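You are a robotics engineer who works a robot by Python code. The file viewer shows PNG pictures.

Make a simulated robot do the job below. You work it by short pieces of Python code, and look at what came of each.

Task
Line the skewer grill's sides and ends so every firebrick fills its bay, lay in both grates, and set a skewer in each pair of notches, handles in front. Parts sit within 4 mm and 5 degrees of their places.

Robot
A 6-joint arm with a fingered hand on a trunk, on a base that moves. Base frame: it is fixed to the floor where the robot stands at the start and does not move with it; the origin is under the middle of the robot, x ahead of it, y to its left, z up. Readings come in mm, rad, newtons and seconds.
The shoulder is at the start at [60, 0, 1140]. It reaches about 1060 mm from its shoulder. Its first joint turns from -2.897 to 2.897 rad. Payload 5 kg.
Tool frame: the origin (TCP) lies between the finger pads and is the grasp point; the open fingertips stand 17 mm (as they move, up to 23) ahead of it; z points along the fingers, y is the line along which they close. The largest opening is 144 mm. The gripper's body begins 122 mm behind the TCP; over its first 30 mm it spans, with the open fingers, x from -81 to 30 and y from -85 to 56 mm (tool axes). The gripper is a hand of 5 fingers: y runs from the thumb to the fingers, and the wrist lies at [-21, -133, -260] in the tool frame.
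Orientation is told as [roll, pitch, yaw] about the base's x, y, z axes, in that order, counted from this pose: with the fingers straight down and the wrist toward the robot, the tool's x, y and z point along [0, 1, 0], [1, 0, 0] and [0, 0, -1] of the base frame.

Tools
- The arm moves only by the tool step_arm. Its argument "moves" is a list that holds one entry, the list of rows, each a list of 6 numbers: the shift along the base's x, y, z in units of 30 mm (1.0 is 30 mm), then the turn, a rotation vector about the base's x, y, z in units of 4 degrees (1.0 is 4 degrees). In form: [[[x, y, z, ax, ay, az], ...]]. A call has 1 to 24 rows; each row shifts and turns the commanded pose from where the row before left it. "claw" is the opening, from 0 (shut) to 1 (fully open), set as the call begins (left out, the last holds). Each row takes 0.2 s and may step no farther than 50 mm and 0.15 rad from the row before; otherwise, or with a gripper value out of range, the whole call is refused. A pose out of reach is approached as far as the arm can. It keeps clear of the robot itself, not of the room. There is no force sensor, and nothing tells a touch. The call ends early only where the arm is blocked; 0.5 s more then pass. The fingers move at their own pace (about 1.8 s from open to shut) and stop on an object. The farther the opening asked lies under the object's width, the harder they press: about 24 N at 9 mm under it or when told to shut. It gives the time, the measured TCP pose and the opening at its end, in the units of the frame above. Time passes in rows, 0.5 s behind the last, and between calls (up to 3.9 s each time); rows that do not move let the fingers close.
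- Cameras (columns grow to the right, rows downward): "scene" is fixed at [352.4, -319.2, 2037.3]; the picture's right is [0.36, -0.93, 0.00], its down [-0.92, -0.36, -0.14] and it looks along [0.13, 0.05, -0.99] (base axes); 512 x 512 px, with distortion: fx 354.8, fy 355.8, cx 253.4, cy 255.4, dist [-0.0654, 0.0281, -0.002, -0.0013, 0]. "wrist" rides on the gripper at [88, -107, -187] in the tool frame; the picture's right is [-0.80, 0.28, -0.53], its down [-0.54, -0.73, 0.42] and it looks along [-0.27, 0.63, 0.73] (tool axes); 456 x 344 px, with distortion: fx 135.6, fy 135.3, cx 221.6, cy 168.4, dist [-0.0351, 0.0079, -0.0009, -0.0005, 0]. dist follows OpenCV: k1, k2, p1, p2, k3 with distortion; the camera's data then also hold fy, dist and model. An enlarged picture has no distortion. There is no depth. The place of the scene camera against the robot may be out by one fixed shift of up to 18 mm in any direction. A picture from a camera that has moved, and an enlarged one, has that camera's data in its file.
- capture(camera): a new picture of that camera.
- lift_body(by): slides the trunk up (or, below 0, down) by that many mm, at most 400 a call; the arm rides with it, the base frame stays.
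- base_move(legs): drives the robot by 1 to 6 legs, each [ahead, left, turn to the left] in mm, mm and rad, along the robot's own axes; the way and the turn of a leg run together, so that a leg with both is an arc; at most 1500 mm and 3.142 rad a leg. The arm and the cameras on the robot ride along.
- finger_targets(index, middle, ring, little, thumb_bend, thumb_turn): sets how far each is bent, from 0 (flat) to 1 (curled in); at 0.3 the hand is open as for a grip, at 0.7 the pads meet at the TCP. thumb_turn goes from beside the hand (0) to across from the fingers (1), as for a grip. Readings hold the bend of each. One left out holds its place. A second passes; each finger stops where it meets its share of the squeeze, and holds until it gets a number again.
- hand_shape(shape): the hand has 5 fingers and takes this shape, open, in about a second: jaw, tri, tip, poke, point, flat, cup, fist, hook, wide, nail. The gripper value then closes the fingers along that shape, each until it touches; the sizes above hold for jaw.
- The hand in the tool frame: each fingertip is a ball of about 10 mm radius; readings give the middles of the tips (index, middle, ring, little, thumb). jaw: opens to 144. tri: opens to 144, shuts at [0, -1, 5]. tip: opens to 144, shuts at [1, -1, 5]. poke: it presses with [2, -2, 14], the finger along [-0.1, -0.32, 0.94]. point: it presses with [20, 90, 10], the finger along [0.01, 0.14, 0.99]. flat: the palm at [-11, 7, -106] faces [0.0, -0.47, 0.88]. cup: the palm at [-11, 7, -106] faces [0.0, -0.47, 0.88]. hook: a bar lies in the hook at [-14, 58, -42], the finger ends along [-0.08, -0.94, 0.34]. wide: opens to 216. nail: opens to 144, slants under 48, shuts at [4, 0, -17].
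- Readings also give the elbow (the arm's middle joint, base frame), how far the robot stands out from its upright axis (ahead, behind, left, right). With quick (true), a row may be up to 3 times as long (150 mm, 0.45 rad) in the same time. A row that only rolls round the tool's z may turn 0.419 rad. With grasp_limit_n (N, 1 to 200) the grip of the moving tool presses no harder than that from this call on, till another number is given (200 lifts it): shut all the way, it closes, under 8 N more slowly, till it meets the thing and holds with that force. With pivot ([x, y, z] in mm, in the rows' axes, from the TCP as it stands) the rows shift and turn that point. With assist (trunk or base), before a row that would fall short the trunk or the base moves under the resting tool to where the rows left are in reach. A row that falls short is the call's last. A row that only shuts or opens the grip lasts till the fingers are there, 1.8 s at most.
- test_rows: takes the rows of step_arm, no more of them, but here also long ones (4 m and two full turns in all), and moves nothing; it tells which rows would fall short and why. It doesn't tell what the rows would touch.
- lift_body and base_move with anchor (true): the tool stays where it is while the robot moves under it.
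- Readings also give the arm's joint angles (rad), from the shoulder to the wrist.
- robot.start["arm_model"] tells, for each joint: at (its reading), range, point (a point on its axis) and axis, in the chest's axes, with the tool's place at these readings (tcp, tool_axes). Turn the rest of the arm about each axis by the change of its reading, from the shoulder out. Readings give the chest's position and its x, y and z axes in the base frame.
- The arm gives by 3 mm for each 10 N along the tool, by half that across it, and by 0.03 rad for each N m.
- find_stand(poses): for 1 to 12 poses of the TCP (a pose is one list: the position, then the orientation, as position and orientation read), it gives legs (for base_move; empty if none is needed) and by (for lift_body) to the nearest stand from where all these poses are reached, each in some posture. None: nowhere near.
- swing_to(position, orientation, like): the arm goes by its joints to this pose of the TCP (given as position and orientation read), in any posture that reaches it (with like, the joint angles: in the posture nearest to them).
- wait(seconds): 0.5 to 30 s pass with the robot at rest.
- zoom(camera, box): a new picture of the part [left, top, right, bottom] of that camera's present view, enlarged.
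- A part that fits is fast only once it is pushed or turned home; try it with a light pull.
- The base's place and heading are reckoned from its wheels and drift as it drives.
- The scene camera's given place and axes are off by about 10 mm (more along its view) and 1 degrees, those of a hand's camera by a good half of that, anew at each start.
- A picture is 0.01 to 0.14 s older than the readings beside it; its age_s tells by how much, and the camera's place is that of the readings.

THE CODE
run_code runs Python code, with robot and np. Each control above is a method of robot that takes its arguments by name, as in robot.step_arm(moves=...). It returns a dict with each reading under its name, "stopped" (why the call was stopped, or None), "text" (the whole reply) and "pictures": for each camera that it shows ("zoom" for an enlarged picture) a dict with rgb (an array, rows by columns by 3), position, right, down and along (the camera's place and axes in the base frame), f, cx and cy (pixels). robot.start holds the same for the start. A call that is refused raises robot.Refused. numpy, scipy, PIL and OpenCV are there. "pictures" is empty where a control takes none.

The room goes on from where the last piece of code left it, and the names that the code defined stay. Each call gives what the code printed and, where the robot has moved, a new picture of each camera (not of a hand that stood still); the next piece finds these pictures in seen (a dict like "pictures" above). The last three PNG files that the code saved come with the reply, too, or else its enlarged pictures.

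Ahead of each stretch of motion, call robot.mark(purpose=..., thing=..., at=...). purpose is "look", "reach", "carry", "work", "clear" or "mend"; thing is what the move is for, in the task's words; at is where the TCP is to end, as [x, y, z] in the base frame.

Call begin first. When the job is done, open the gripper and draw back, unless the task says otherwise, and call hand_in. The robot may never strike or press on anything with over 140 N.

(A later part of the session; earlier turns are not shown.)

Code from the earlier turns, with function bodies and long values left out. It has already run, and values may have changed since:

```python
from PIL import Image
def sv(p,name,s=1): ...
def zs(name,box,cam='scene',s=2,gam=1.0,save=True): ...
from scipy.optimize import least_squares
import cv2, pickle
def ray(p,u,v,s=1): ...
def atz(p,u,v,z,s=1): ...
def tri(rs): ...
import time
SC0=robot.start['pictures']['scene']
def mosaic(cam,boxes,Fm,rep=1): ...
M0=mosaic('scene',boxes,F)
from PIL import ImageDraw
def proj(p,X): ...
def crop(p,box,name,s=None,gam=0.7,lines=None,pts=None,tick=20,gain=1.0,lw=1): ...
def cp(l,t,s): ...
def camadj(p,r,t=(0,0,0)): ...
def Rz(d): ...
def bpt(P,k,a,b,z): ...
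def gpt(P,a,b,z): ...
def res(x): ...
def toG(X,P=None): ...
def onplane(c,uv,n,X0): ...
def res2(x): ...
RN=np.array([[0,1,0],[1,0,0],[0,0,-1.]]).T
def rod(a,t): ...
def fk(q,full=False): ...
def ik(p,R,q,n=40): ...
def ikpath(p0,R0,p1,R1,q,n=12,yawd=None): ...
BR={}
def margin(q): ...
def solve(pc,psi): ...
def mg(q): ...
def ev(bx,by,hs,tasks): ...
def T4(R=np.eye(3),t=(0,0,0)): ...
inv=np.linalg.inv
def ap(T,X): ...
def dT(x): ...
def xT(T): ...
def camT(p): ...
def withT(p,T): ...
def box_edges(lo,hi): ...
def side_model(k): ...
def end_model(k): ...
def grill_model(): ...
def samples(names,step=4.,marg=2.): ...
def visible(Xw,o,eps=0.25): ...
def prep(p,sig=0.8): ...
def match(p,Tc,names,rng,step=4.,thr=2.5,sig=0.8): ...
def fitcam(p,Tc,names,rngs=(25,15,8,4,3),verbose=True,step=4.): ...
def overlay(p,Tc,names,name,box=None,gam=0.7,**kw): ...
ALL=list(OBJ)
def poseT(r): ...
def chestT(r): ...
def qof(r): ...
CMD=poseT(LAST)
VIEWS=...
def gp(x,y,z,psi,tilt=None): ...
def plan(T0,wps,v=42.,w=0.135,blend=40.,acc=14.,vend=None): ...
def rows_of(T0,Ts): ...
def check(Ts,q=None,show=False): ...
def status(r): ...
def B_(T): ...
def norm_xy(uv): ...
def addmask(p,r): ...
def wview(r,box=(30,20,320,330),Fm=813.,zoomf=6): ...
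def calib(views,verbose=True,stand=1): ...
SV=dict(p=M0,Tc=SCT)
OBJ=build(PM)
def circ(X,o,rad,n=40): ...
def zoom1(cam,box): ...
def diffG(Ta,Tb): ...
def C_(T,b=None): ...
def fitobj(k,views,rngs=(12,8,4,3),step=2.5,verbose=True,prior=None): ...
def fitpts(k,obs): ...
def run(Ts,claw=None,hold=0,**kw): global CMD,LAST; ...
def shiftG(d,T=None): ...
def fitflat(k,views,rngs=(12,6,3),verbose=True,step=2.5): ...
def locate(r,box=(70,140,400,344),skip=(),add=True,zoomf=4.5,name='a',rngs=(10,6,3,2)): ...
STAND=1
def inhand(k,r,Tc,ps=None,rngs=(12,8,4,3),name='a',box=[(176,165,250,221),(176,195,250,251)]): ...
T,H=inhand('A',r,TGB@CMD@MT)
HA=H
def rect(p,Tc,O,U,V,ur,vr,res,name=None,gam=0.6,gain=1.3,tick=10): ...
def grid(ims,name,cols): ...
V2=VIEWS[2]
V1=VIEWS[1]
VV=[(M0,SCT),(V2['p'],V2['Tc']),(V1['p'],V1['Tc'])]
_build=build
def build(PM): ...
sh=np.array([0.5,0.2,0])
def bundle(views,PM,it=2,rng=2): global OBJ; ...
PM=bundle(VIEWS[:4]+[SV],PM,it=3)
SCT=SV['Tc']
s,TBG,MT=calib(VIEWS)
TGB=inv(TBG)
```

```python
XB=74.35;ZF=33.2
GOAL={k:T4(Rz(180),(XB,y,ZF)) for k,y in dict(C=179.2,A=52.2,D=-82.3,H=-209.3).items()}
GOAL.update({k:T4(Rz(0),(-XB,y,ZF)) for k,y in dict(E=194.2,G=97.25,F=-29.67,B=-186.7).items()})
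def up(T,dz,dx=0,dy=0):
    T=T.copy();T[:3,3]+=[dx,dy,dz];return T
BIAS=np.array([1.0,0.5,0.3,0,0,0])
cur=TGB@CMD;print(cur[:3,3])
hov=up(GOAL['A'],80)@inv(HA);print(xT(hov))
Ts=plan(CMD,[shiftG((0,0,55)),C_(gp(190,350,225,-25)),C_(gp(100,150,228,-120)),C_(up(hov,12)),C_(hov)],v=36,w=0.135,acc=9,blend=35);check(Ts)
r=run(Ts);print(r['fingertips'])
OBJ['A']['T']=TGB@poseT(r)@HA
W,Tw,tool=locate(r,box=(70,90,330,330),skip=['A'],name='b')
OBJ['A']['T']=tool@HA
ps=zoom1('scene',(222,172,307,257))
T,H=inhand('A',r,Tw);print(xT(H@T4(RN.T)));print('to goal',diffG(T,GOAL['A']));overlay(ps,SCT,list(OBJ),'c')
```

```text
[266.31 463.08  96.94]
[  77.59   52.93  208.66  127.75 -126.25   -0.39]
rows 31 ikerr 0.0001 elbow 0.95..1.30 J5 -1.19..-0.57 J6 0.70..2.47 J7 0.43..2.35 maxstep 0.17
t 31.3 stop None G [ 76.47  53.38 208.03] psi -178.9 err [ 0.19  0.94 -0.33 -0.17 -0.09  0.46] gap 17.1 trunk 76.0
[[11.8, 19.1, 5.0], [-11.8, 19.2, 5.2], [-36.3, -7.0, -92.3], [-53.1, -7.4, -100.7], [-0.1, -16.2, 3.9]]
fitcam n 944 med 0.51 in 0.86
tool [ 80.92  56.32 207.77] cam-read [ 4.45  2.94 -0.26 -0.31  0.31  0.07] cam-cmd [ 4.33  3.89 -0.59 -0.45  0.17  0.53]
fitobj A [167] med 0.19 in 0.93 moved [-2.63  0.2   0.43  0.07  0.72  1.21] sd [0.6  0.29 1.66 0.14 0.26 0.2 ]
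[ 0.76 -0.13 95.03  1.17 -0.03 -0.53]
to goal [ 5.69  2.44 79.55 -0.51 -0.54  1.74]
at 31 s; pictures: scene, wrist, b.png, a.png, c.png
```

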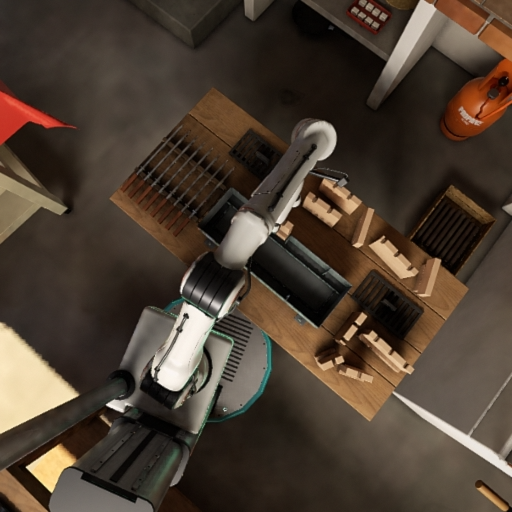

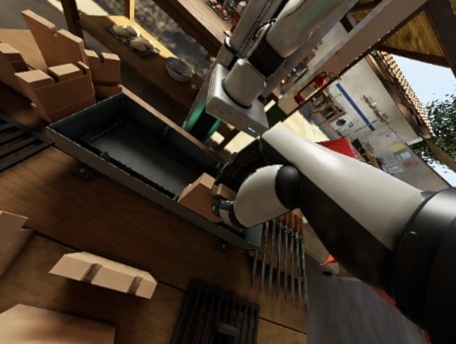

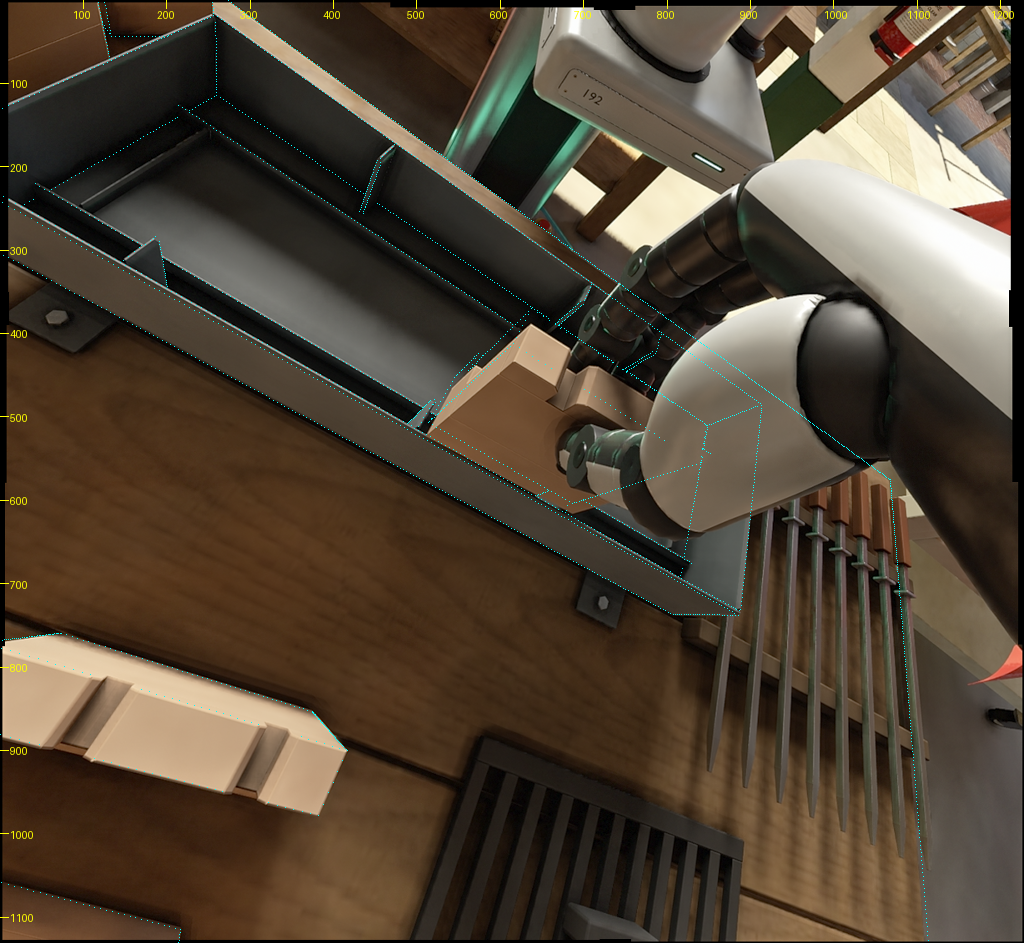

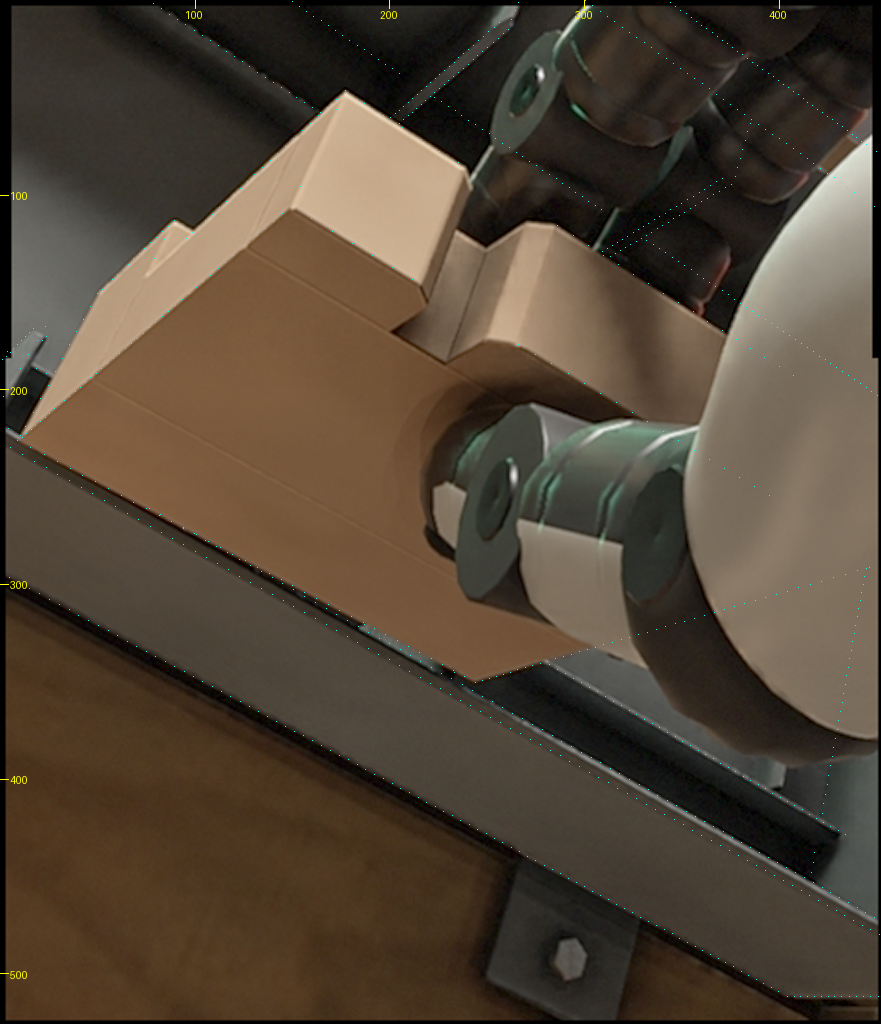

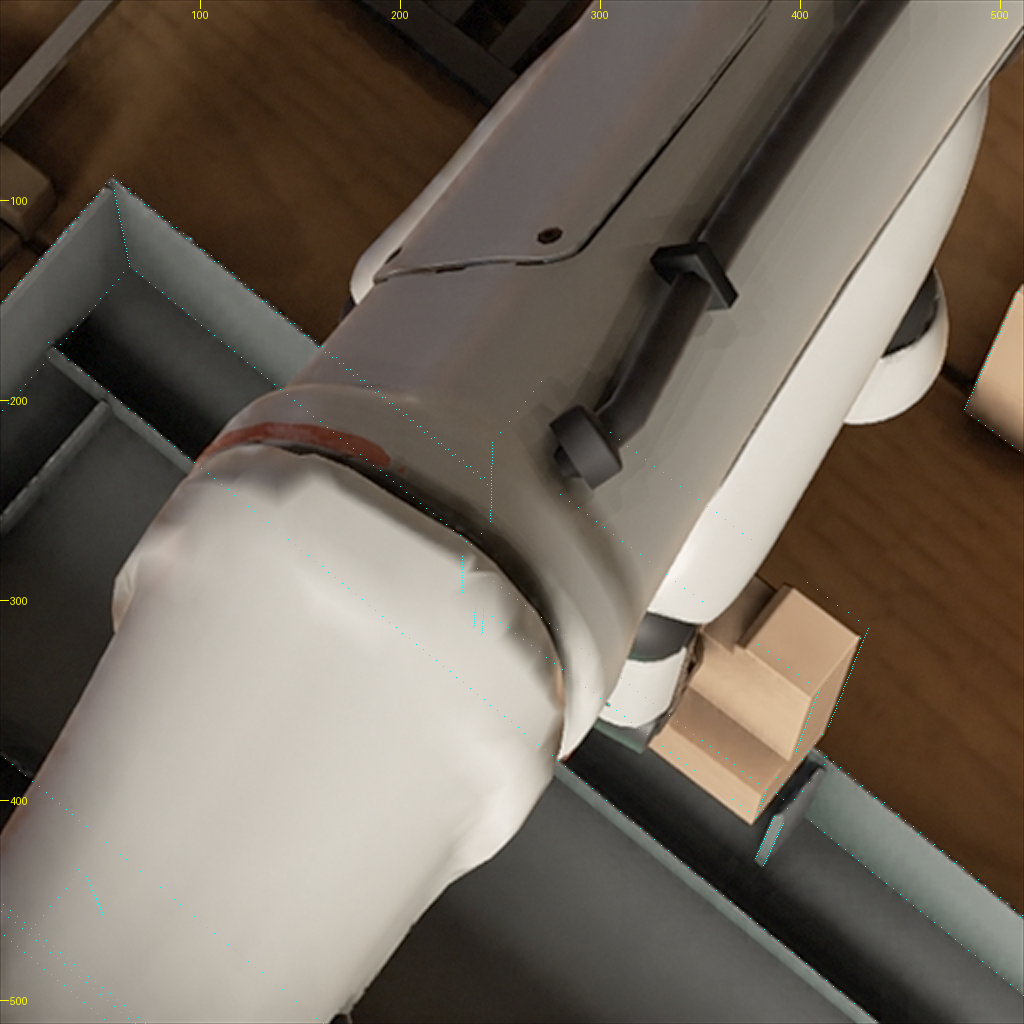

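```python
VIEWS.pop()
def score(p,Tc,names):
    m=match(p,Tc,names,2.);return (np.exp(-0.5*(m['off']/0.5)**2)).sum()
def locate(r,box=(0,20,330,344),skip=(),add=True,zoomf=4.5,name='a',W=None,held=None):
    if W is None: W=wview(r,box=box,Fm=135.6*zoomf,zoomf=zoomf)
    pred=TGB@poseT(r)@MT;names=[k for k in OBJ if k not in skip];best=[]
    T1=fitcam(W,pred,[k for k in names if k!='grill'],rngs=(12,8,4,3),verbose=False)
    rs=np.random.RandomState(0)
    for T0,rn in [(T1,(2,2,1.5)),(pred,(8,5,3,2,1.5))]+[(T1@dT(np.r_[rs.randn(3)*1.5,rs.randn(3)*0.1]),(4,3,2,1.5)) for _ in range(3)]:
        T=fitcam(W,T0,names,rngs=rn,verbose=False);best.append((score(W,T,names),T))
    print([(round(s),(T@inv(MT))[:3,3].round(1).tolist()) for s,T in best])
    Tw=fitcam(W,max(best,key=lambda a:a[0])[1],names,rngs=(1.5,));tool=Tw@inv(MT)
    print('tool',tool[:3,3],'cam-read',diffG(tool,TGB@poseT(r)),'cam-cmd',diffG(tool,TGB@CMD))
    if name: overlay(W,Tw,list(OBJ),name,gain=1.3)
    if add: VIEWS.append(dict(p=W if add=='keep' else None,Tc=Tw,Tb=camT(W),tcp=poseT(r),cmd=CMD,stand=STAND,r={k:v for k,v in r.items() if k!='pictures'}))
    return W,Tw,tool
t0=time.time();W,Tw,tool=locate(r,skip=['A'],name='b',add='keep');print(time.time()-t0)
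OBJ['A']['T']=tool@H
T,H=inhand('A',r,Tw,rngs=(4,3));print(xT(H@T4(RN.T)));print('to goal',diffG(T,GOAL['A']));overlay(ps,SCT,list(OBJ),'c',box=(280,260,480,460))
```

```text
[(841, [80.8, 55.4, 208.7]), (799, [80.2, 55.9, 207.6]), (568, [78.1, 57.8, 211.5]), (841, [80.8, 55.4, 208.7]), (842, [80.8, 55.4, 208.7])]
fitcam n 1463 med 0.49 in 0.84
tool [ 80.78  55.37 208.66] cam-read [ 4.31  1.99  0.64 -0.03  0.21  0.03] cam-cmd [ 4.19  2.94  0.31 -0.17  0.08  0.48]
26.452409744262695
fitobj A [165] med 0.19 in 0.93 moved [ 0. -0.  0.  0. -0. -0.] sd [0.6  0.29 1.67 0.14 0.26 0.21]
[ 0.76 -0.13 95.03  1.17 -0.02 -0.53]
to goal [ 5.7   1.96 80.44 -0.23 -0.64  1.69]
at 31 s; pictures: b.png, a.png, c.png
```

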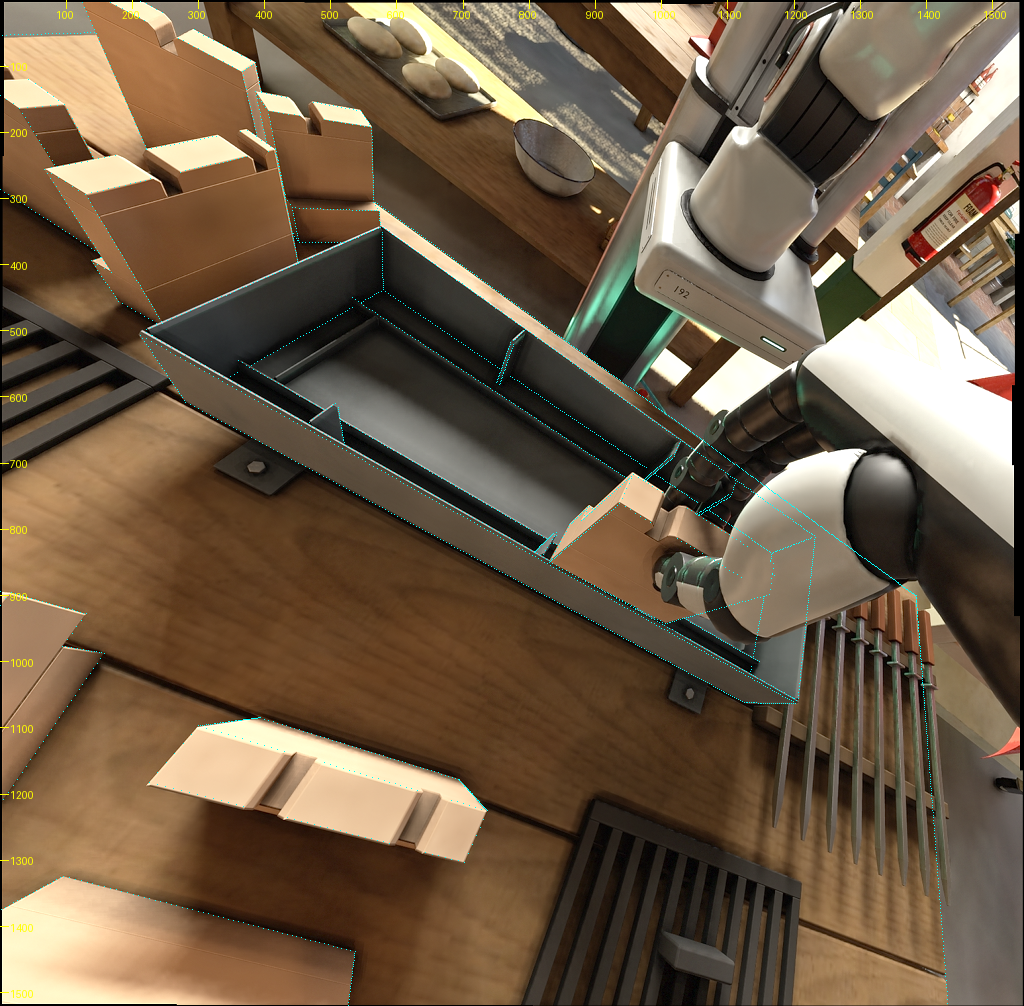

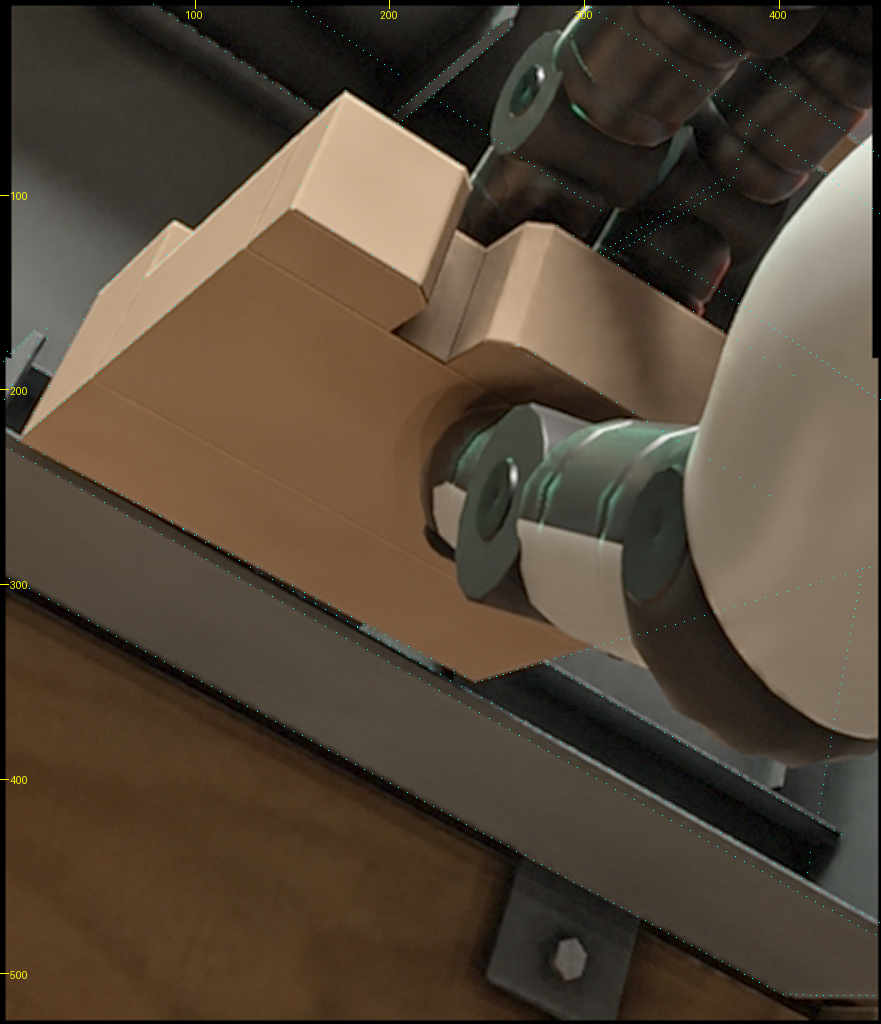

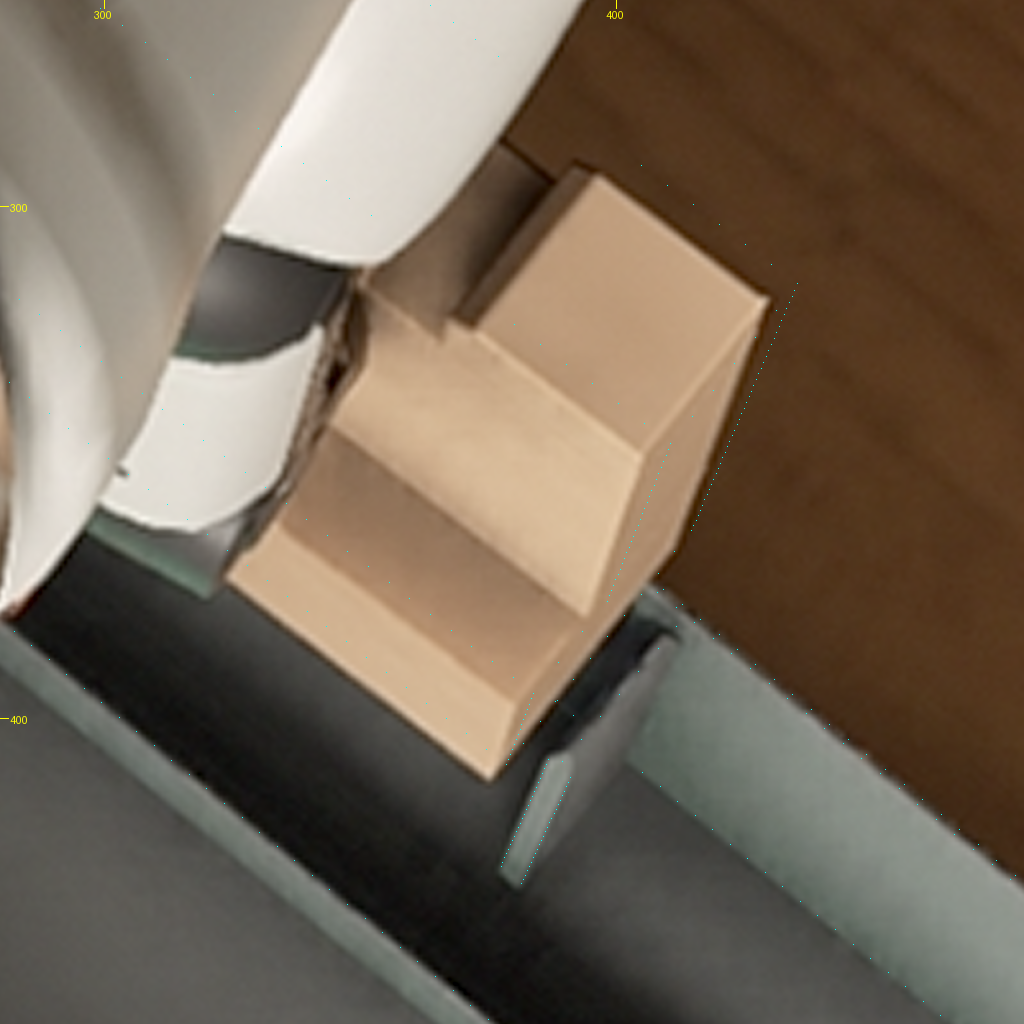

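```python
pz=mosaic('wrist',[(176,165,250,221),(176,195,250,251)],813.);addmask(pz,r)
T=fitobj('A',[(pz,Tw),(ps,SCT)],rngs=(8,6,4,3));H=inv(tool)@T;print(xT(H@T4(RN.T)));print('to goal',diffG(T,GOAL['A']));overlay(ps,SCT,list(OBJ),'c',box=(280,260,480,460));overlay(pz,Tw,list(OBJ),'a',box=(0,20,300,350))
s,TBG,MT2=calib(VIEWS)
```

```text
fitobj A [167, 205] med 0.34 in 0.81 moved [ 1.49 -0.55 -4.14  0.26  0.47 -0.03] sd [0.19 0.15 0.48 0.14 0.14 0.19]
[ 0.23  1.28 99.2   1.65  0.23 -0.5 ]
to goal [ 4.24  2.44 76.28 -0.48 -1.12  1.66]
scale 1.0011+-0.0009 TBG [ 528.09 -322.37  782.18   -0.02   -0.03  -18.74] [0.51 0.53 3.87 0.05 0.05 0.05] 
mount [-0.02  0.99 -3.55  0.15 -0.03 -0.07] [2.1  1.71 2.83 0.06 0.06 0.07] [-0.34  1.02  0.19]
[[-0.31  1.22  0.33 -0.13 -0.09  0.05  0.21 -1.19  0.66 -0.02 -0.02  0.01]
 [ 0.08 -0.    0.54 -0.04 -0.   -0.01 -0.43 -0.24 -0.22 -0.13 -0.09  0.04]
 [-0.21  0.15 -0.92  0.01 -0.1   0.04  0.96 -0.45 -0.06 -0.01 -0.09  0.03]
 [-0.22  1.46  1.4   0.09  0.03 -0.09  1.01 -0.65  0.32  0.1  -0.03  0.01]
 [-1.26  0.66 -0.98  0.15  0.17 -0.1   0.26 -1.15 -0.    0.09  0.19 -0.04]
 [ 0.24 -1.89 -1.05 -0.11  0.09 -0.03 -0.29  1.81 -0.2  -0.02 -0.07  0.05]] [ -0.54  -9.76 -24.07]
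at 31 s; pictures: c.png, a.png
```

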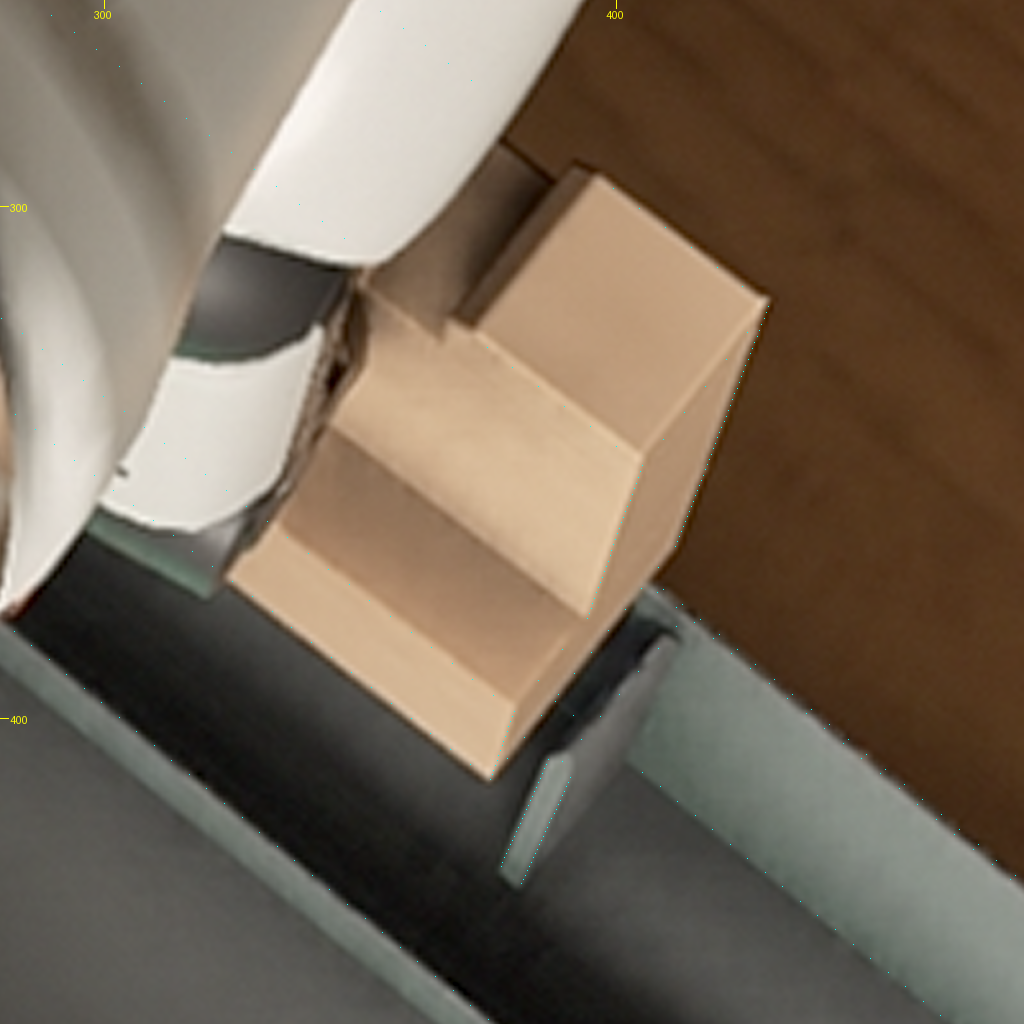

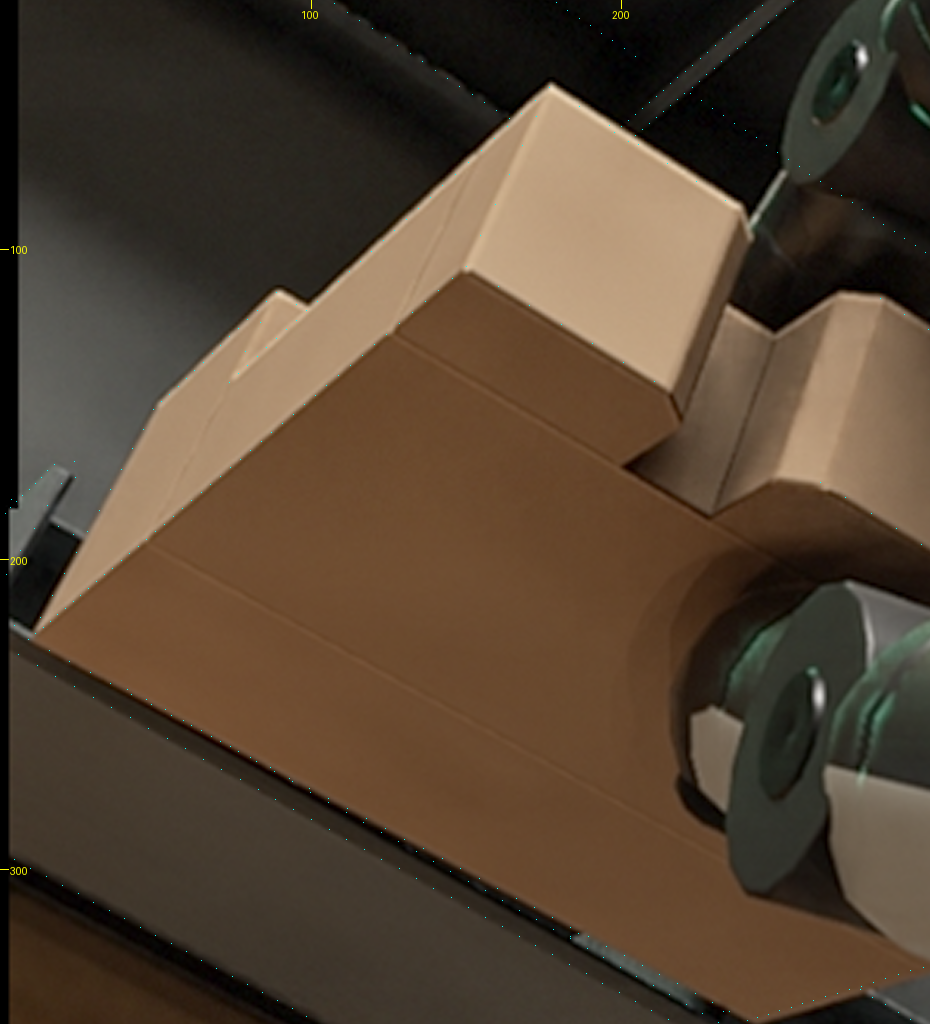

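```python
T_held=OBJ['A']['T'].copy()
V5=VIEWS[-1];m=V5['p']['mask'].astype(np.uint8)
pts=proj(withT(V5['p'],V5['Tc']),ap(T_held,np.array(OBJ['A']['E'],float).reshape(-1,3)));cv2.fillConvexPoly(m,cv2.convexHull(pts.astype(np.int32)),1);m=cv2.dilate(m,np.ones((7,7),np.uint8))
pts=proj(withT(V5['p'],V5['Tc']),ap(T4(Rz(PM['Ath']),(PM['Ax'],PM['Ay'],0)),np.array(OBJ['A']['E'],float).reshape(-1,3)));cv2.fillConvexPoly(m,cv2.convexHull(pts.astype(np.int32)),1);V5['p']['mask']=m>0
PMold=dict(PM);Told=V5['Tc'].copy()
PM=bundle(VIEWS[:4]+[V5,SV],PM,it=3);SCT=SV['Tc'];print({k:round(float(v-PMold[k]),2) for k,v in PM.items() if abs(v-PMold[k])>0.08});print(diffG(V5['Tc'],Told))
def resplot(p,Tc,names,name,k=25):
    m=match(p,Tc,names,2.);h,w=p['rgb'].shape[:2];s=1024/max(h,w);im=crop(p,(0,0,w,h),None,s=s,tick=0,gain=0.6);d=ImageDraw.Draw(im)
    for uv,n,o in zip(m['uv'],m['n'],m['off']): d.line([tuple(uv*s),tuple(uv*s+n*o*k*0.5)],fill='lime')
    im.save(name+'.png');print(np.median(np.abs(m['off'])))
resplot(V5['p'],V5['Tc'],ALL,'a');resplot(V2['p'],V2['Tc'],ALL,'b')
OBJ['A']['T']=T_held
```

```text
BA 13223 0.231
BA 13156 0.231
BA 13159 0.23
{'t': 0.21, 'tf': 0.12, 'He': -0.1, 'Lf': 0.22, 'gL': -0.09, 'gtop': -0.14, 'Ax': 0.11, 'Bx': 0.19, 'Bth': 0.12, 'Cx': 0.15, 'Cy': -0.08, 'Cth': 0.08, 'Dx': 0.12, 'Dy': -0.12, 'Ex': -0.21, 'Eth': 0.09, 'Gth': 0.14, 'Ix': 0.13, 'Iy': -0.12, 'Jy': -0.15, 'AL': -0.1, 'BL': -0.08, 'CL': -0.08, 'EL': 0.16, 'gsh': -0.12, 'db0': -0.14, 'db1': -0.13, 'db2': -0.09, 'df1': -0.13, 'df2': -0.23}
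[-0.16  0.1   0.02 -0.02 -0.03 -0.  ]
0.3079156347111243
0.23610629909479836
at 31 s; pictures: a.png, b.png
```

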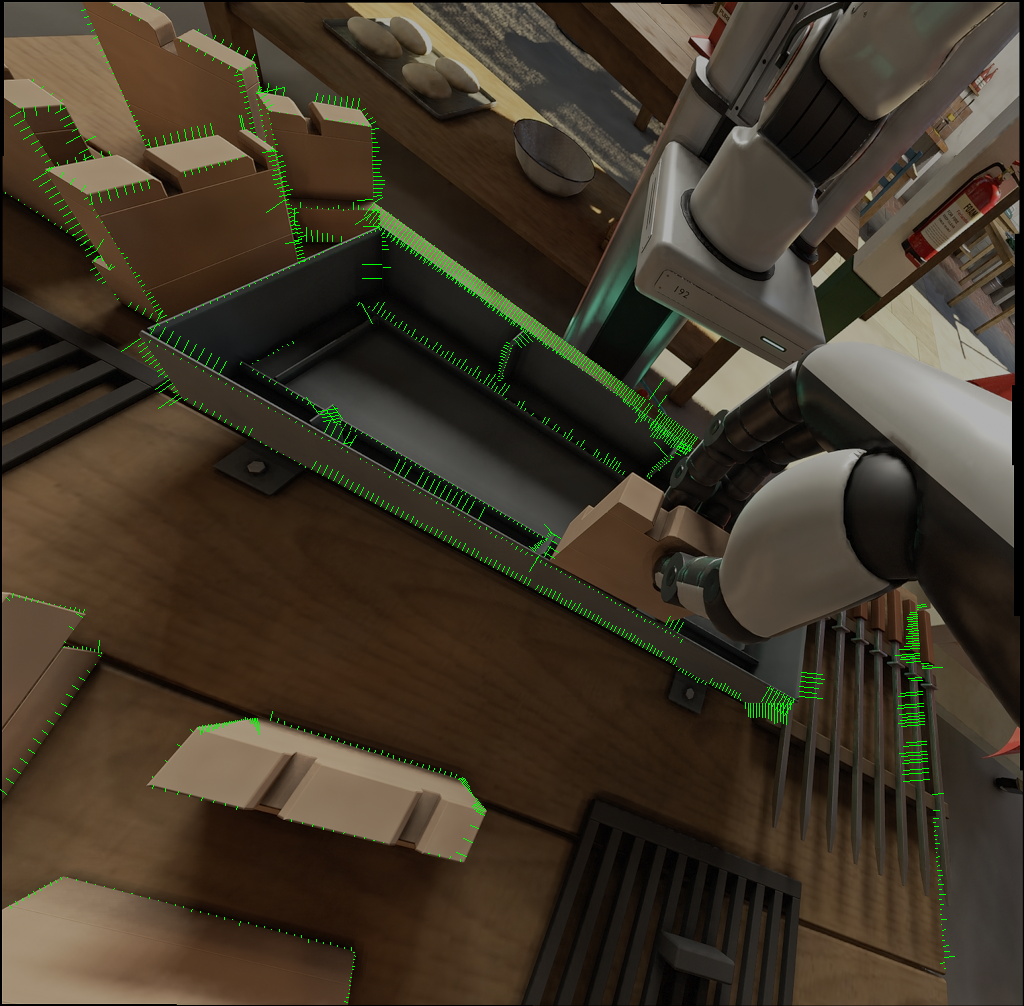

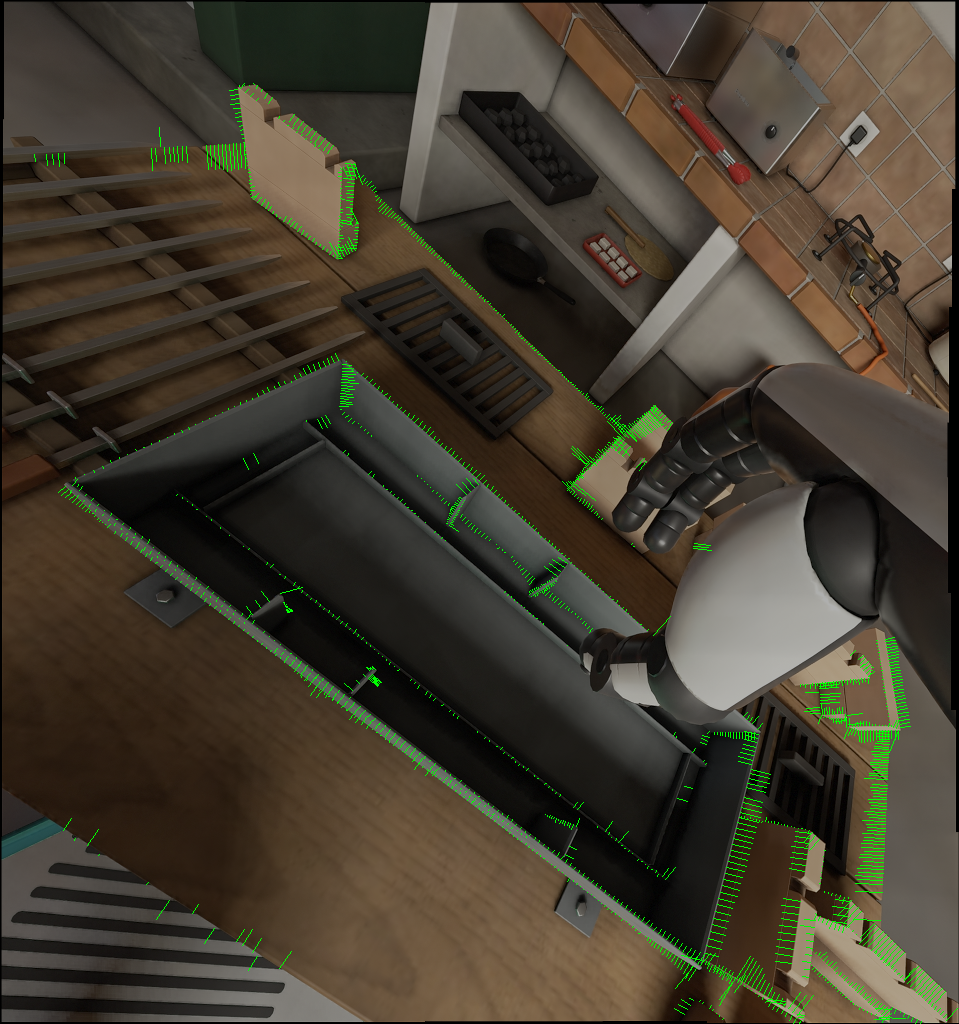

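```python
s,TBG,MT=calib(VIEWS,verbose=False);TGB=inv(TBG)
GOAL={k:T4(Rz(180),(XB,y,ZF)) for k,y in dict(C=179.1,A=52.05,D=-82.4,H=-209.3).items()}
GOAL.update({k:T4(Rz(0),(-XB,y,ZF)) for k,y in dict(E=194.2,G=97.15,F=-29.85,B=-186.8).items()})
Tw=V5['Tc'];tool=Tw@inv(MT);T=fitobj('A',[(pz,Tw),(ps,SCT)],rngs=(4,3));H=inv(tool)@T;print(xT(H@T4(RN.T)),'to goal',diffG(T,GOAL['A']))
def cmd_for(Tobj_goal,Tobj_now,cmd=None):
    """command that takes the held thing from its measured pose to the goal pose"""
    cmd=CMD if cmd is None else cmd
    return inv(TGB)@Tobj_goal@inv(Tobj_now)@TGB@cmd
def sbox(X,size=85):
    # scene-picture box around a point given in G
    c=withT(SC0,SCT);u=proj(c,X)[0];l=int(np.clip(u[0]-size/2,0,512-size));t=int(np.clip(u[1]-size/2,0,512-size));return (l,t,l+size,t+size)
def measure(k,r,H,name=True,add=True,box=(0,20,330,344),wb=[(160,150,234,206),(200,150,274,206),(160,190,234,246),(200,190,274,246)]):
    OBJ[k]['T']=TGB@poseT(r)@H
    W,Tw,tool=locate(r,box=box,skip=[k],name=None,add=add)
    OBJ[k]['T']=tool@H
    pz=mosaic('wrist',wb,813.);addmask(pz,r);ps=zoom1('scene',sbox(ap(OBJ[k]['T'],[0,0,60])))
    fitobj(k,[(pz,Tw)],rngs=(12,8,4,3),verbose=False);Hw=inv(tool)@OBJ[k]['T'];print('wrist only',xT(Hw@T4(RN.T)))
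    d=Hw[:3,3]-MT[:3,3];d/=np.linalg.norm(d);Hw[:3,3]+=d*2.5;OBJ[k]['T']=tool@Hw
    T=fitobj(k,[(pz,Tw),(ps,SCT)],rngs=(5,3,2));H=inv(tool)@T
    print('in hand',xT(H@T4(RN.T)),'to goal',diffG(T,GOAL[k]))
    if name: overlay(pz,Tw,list(OBJ),'a',gain=1.2);overlay(ps,SCT,list(OBJ),'b',gain=1.2)
    return T,H,tool
r=run(plan(CMD,[cmd_for(up(GOAL['A'],73,-0.5),T)],v=6,acc=4))
T,H,tool=measure('A',r,H)
```

```text
fitobj A [167, 205] med 0.28 in 0.82 moved [0.03 0.12 0.11 0.01 0.02 0.08] sd [0.17 0.15 0.39 0.13 0.13 0.19]
[-0.63 -0.1  98.94  1.6   0.19 -0.59] to goal [ 4.21  2.48 76.39 -0.49 -1.14  1.73]
t 32.8 stop None G [ 74.24  51.69 203.75] psi 179.0 err [-0.2   1.49 -1.23 -0.24 -0.17  0.12] gap 17.2 trunk 76.0
[(952, [74.8, 52.1, 204.5]), (952, [74.8, 52.1, 204.5]), (503, [72.7, 53.9, 207.9]), (952, [74.8, 52.1, 204.5]), (952, [74.8, 52.1, 204.5])]
fitcam n 1394 med 0.29 in 0.86
tool [ 74.81  52.14 204.45] cam-read [ 0.56  0.45  0.71  0.07  0.14 -0.09] cam-cmd [-0.11  1.8  -0.52 -0.1  -0.1   0.04]
wrist only [-0.1  -1.42 94.78  1.05 -0.15 -0.01]
fitobj A [166, 171] med 0.29 in 0.8 moved [-0.03  0.53 -0.22  0.15  0.34  0.17] sd [0.18 0.18 0.36 0.13 0.13 0.23]
in hand [-0.27 -0.59 97.24  1.4   0.   -0.18] to goal [-1.52  0.94 74.03  0.32  0.12 -0.87]
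at 33 s; pictures: scene, wrist, a.png, b.png
```

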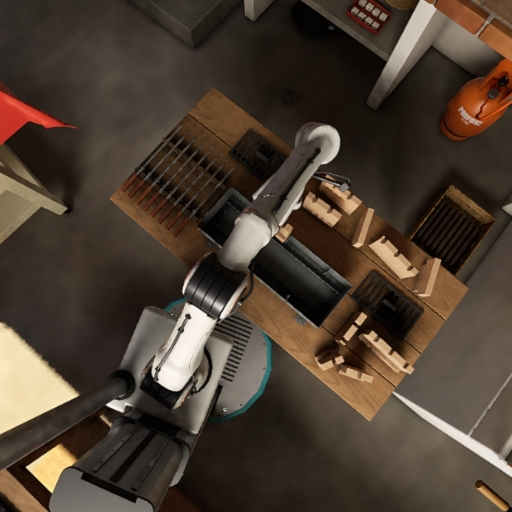

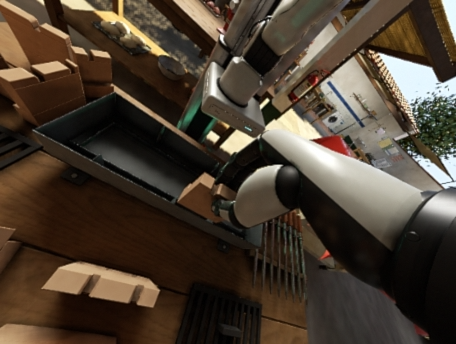

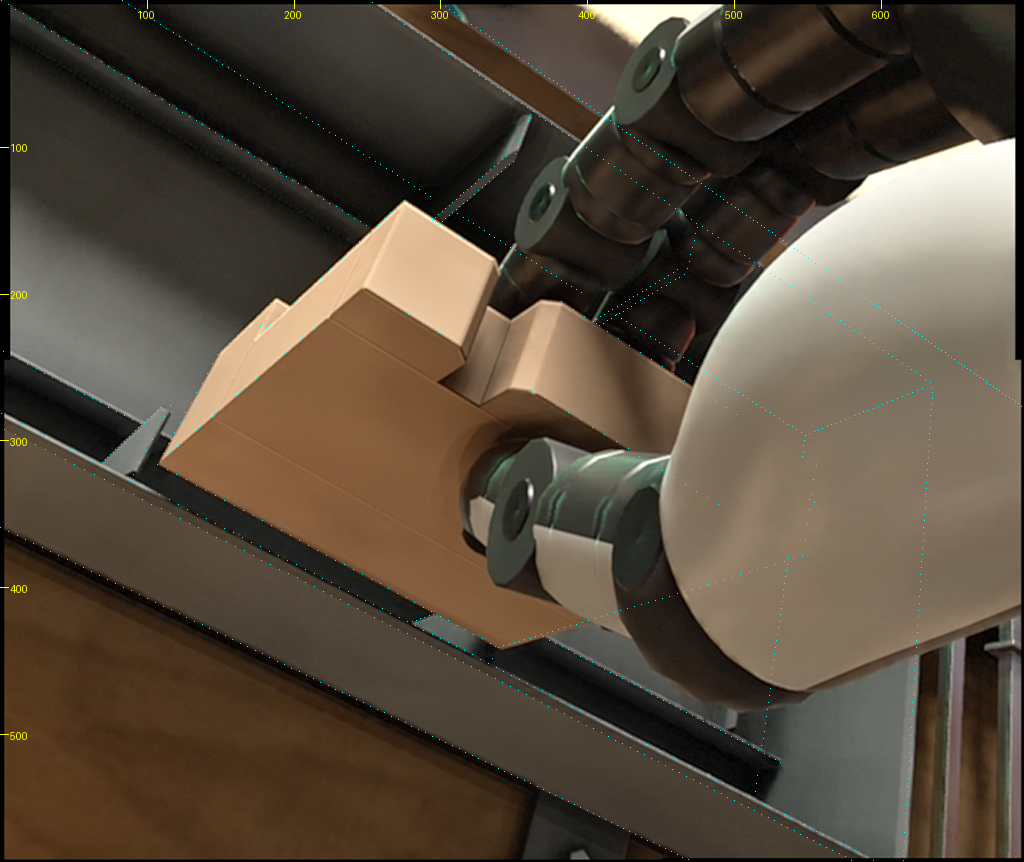

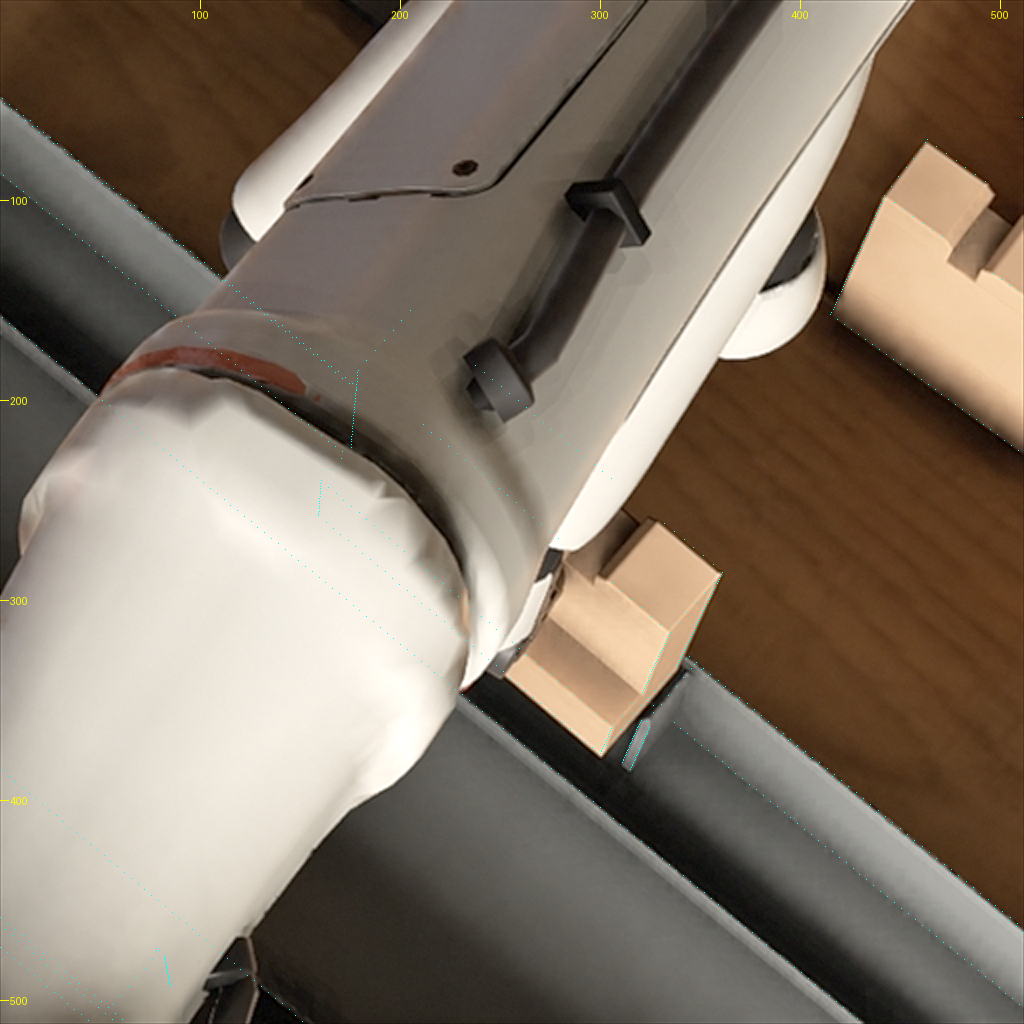

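```python
T0,C0_=T,CMD
r=run(plan(CMD,[cmd_for(up(GOAL['A'],72,-0.6),T),cmd_for(up(GOAL['A'],50,-0.4),T)],v=6,acc=4,blend=1))
T,H,tool=measure('A',r,H)
```

```text
t 34.2 stop None G [ 75.75  52.84 179.35] psi 179.8 err [ 0.82  2.75 -1.62  0.14 -0.05  0.06] gap 17.2 trunk 76.0
[(733, [76.8, 51.5, 180.4]), (895, [76.2, 52.2, 179.3]), (400, [74.6, 53.9, 183.8]), (895, [76.2, 52.2, 179.3]), (895, [76.2, 52.2, 179.3])]
fitcam n 1282 med 0.22 in 0.84
tool [ 76.2   52.2  179.33] cam-read [ 0.45 -0.64 -0.02  0.    0.05 -0.05] cam-cmd [ 0.34  2.22 -1.63  0.15  0.04  0.01]
wrist only [-0.21  0.08 97.79  1.39  0.14 -0.39]
fitobj A [114, 175] med 0.12 in 0.88 moved [-0.46  0.62  1.37  0.06  0.1   0.14] sd [0.4  0.15 0.53 0.12 0.26 0.29]
in hand [-0.29  0.51 98.65  1.49  0.2  -0.52] to goal [-1.3   0.88 47.53  0.06  0.05  0.32]
at 34 s; pictures: scene, wrist, a.png, b.png
```

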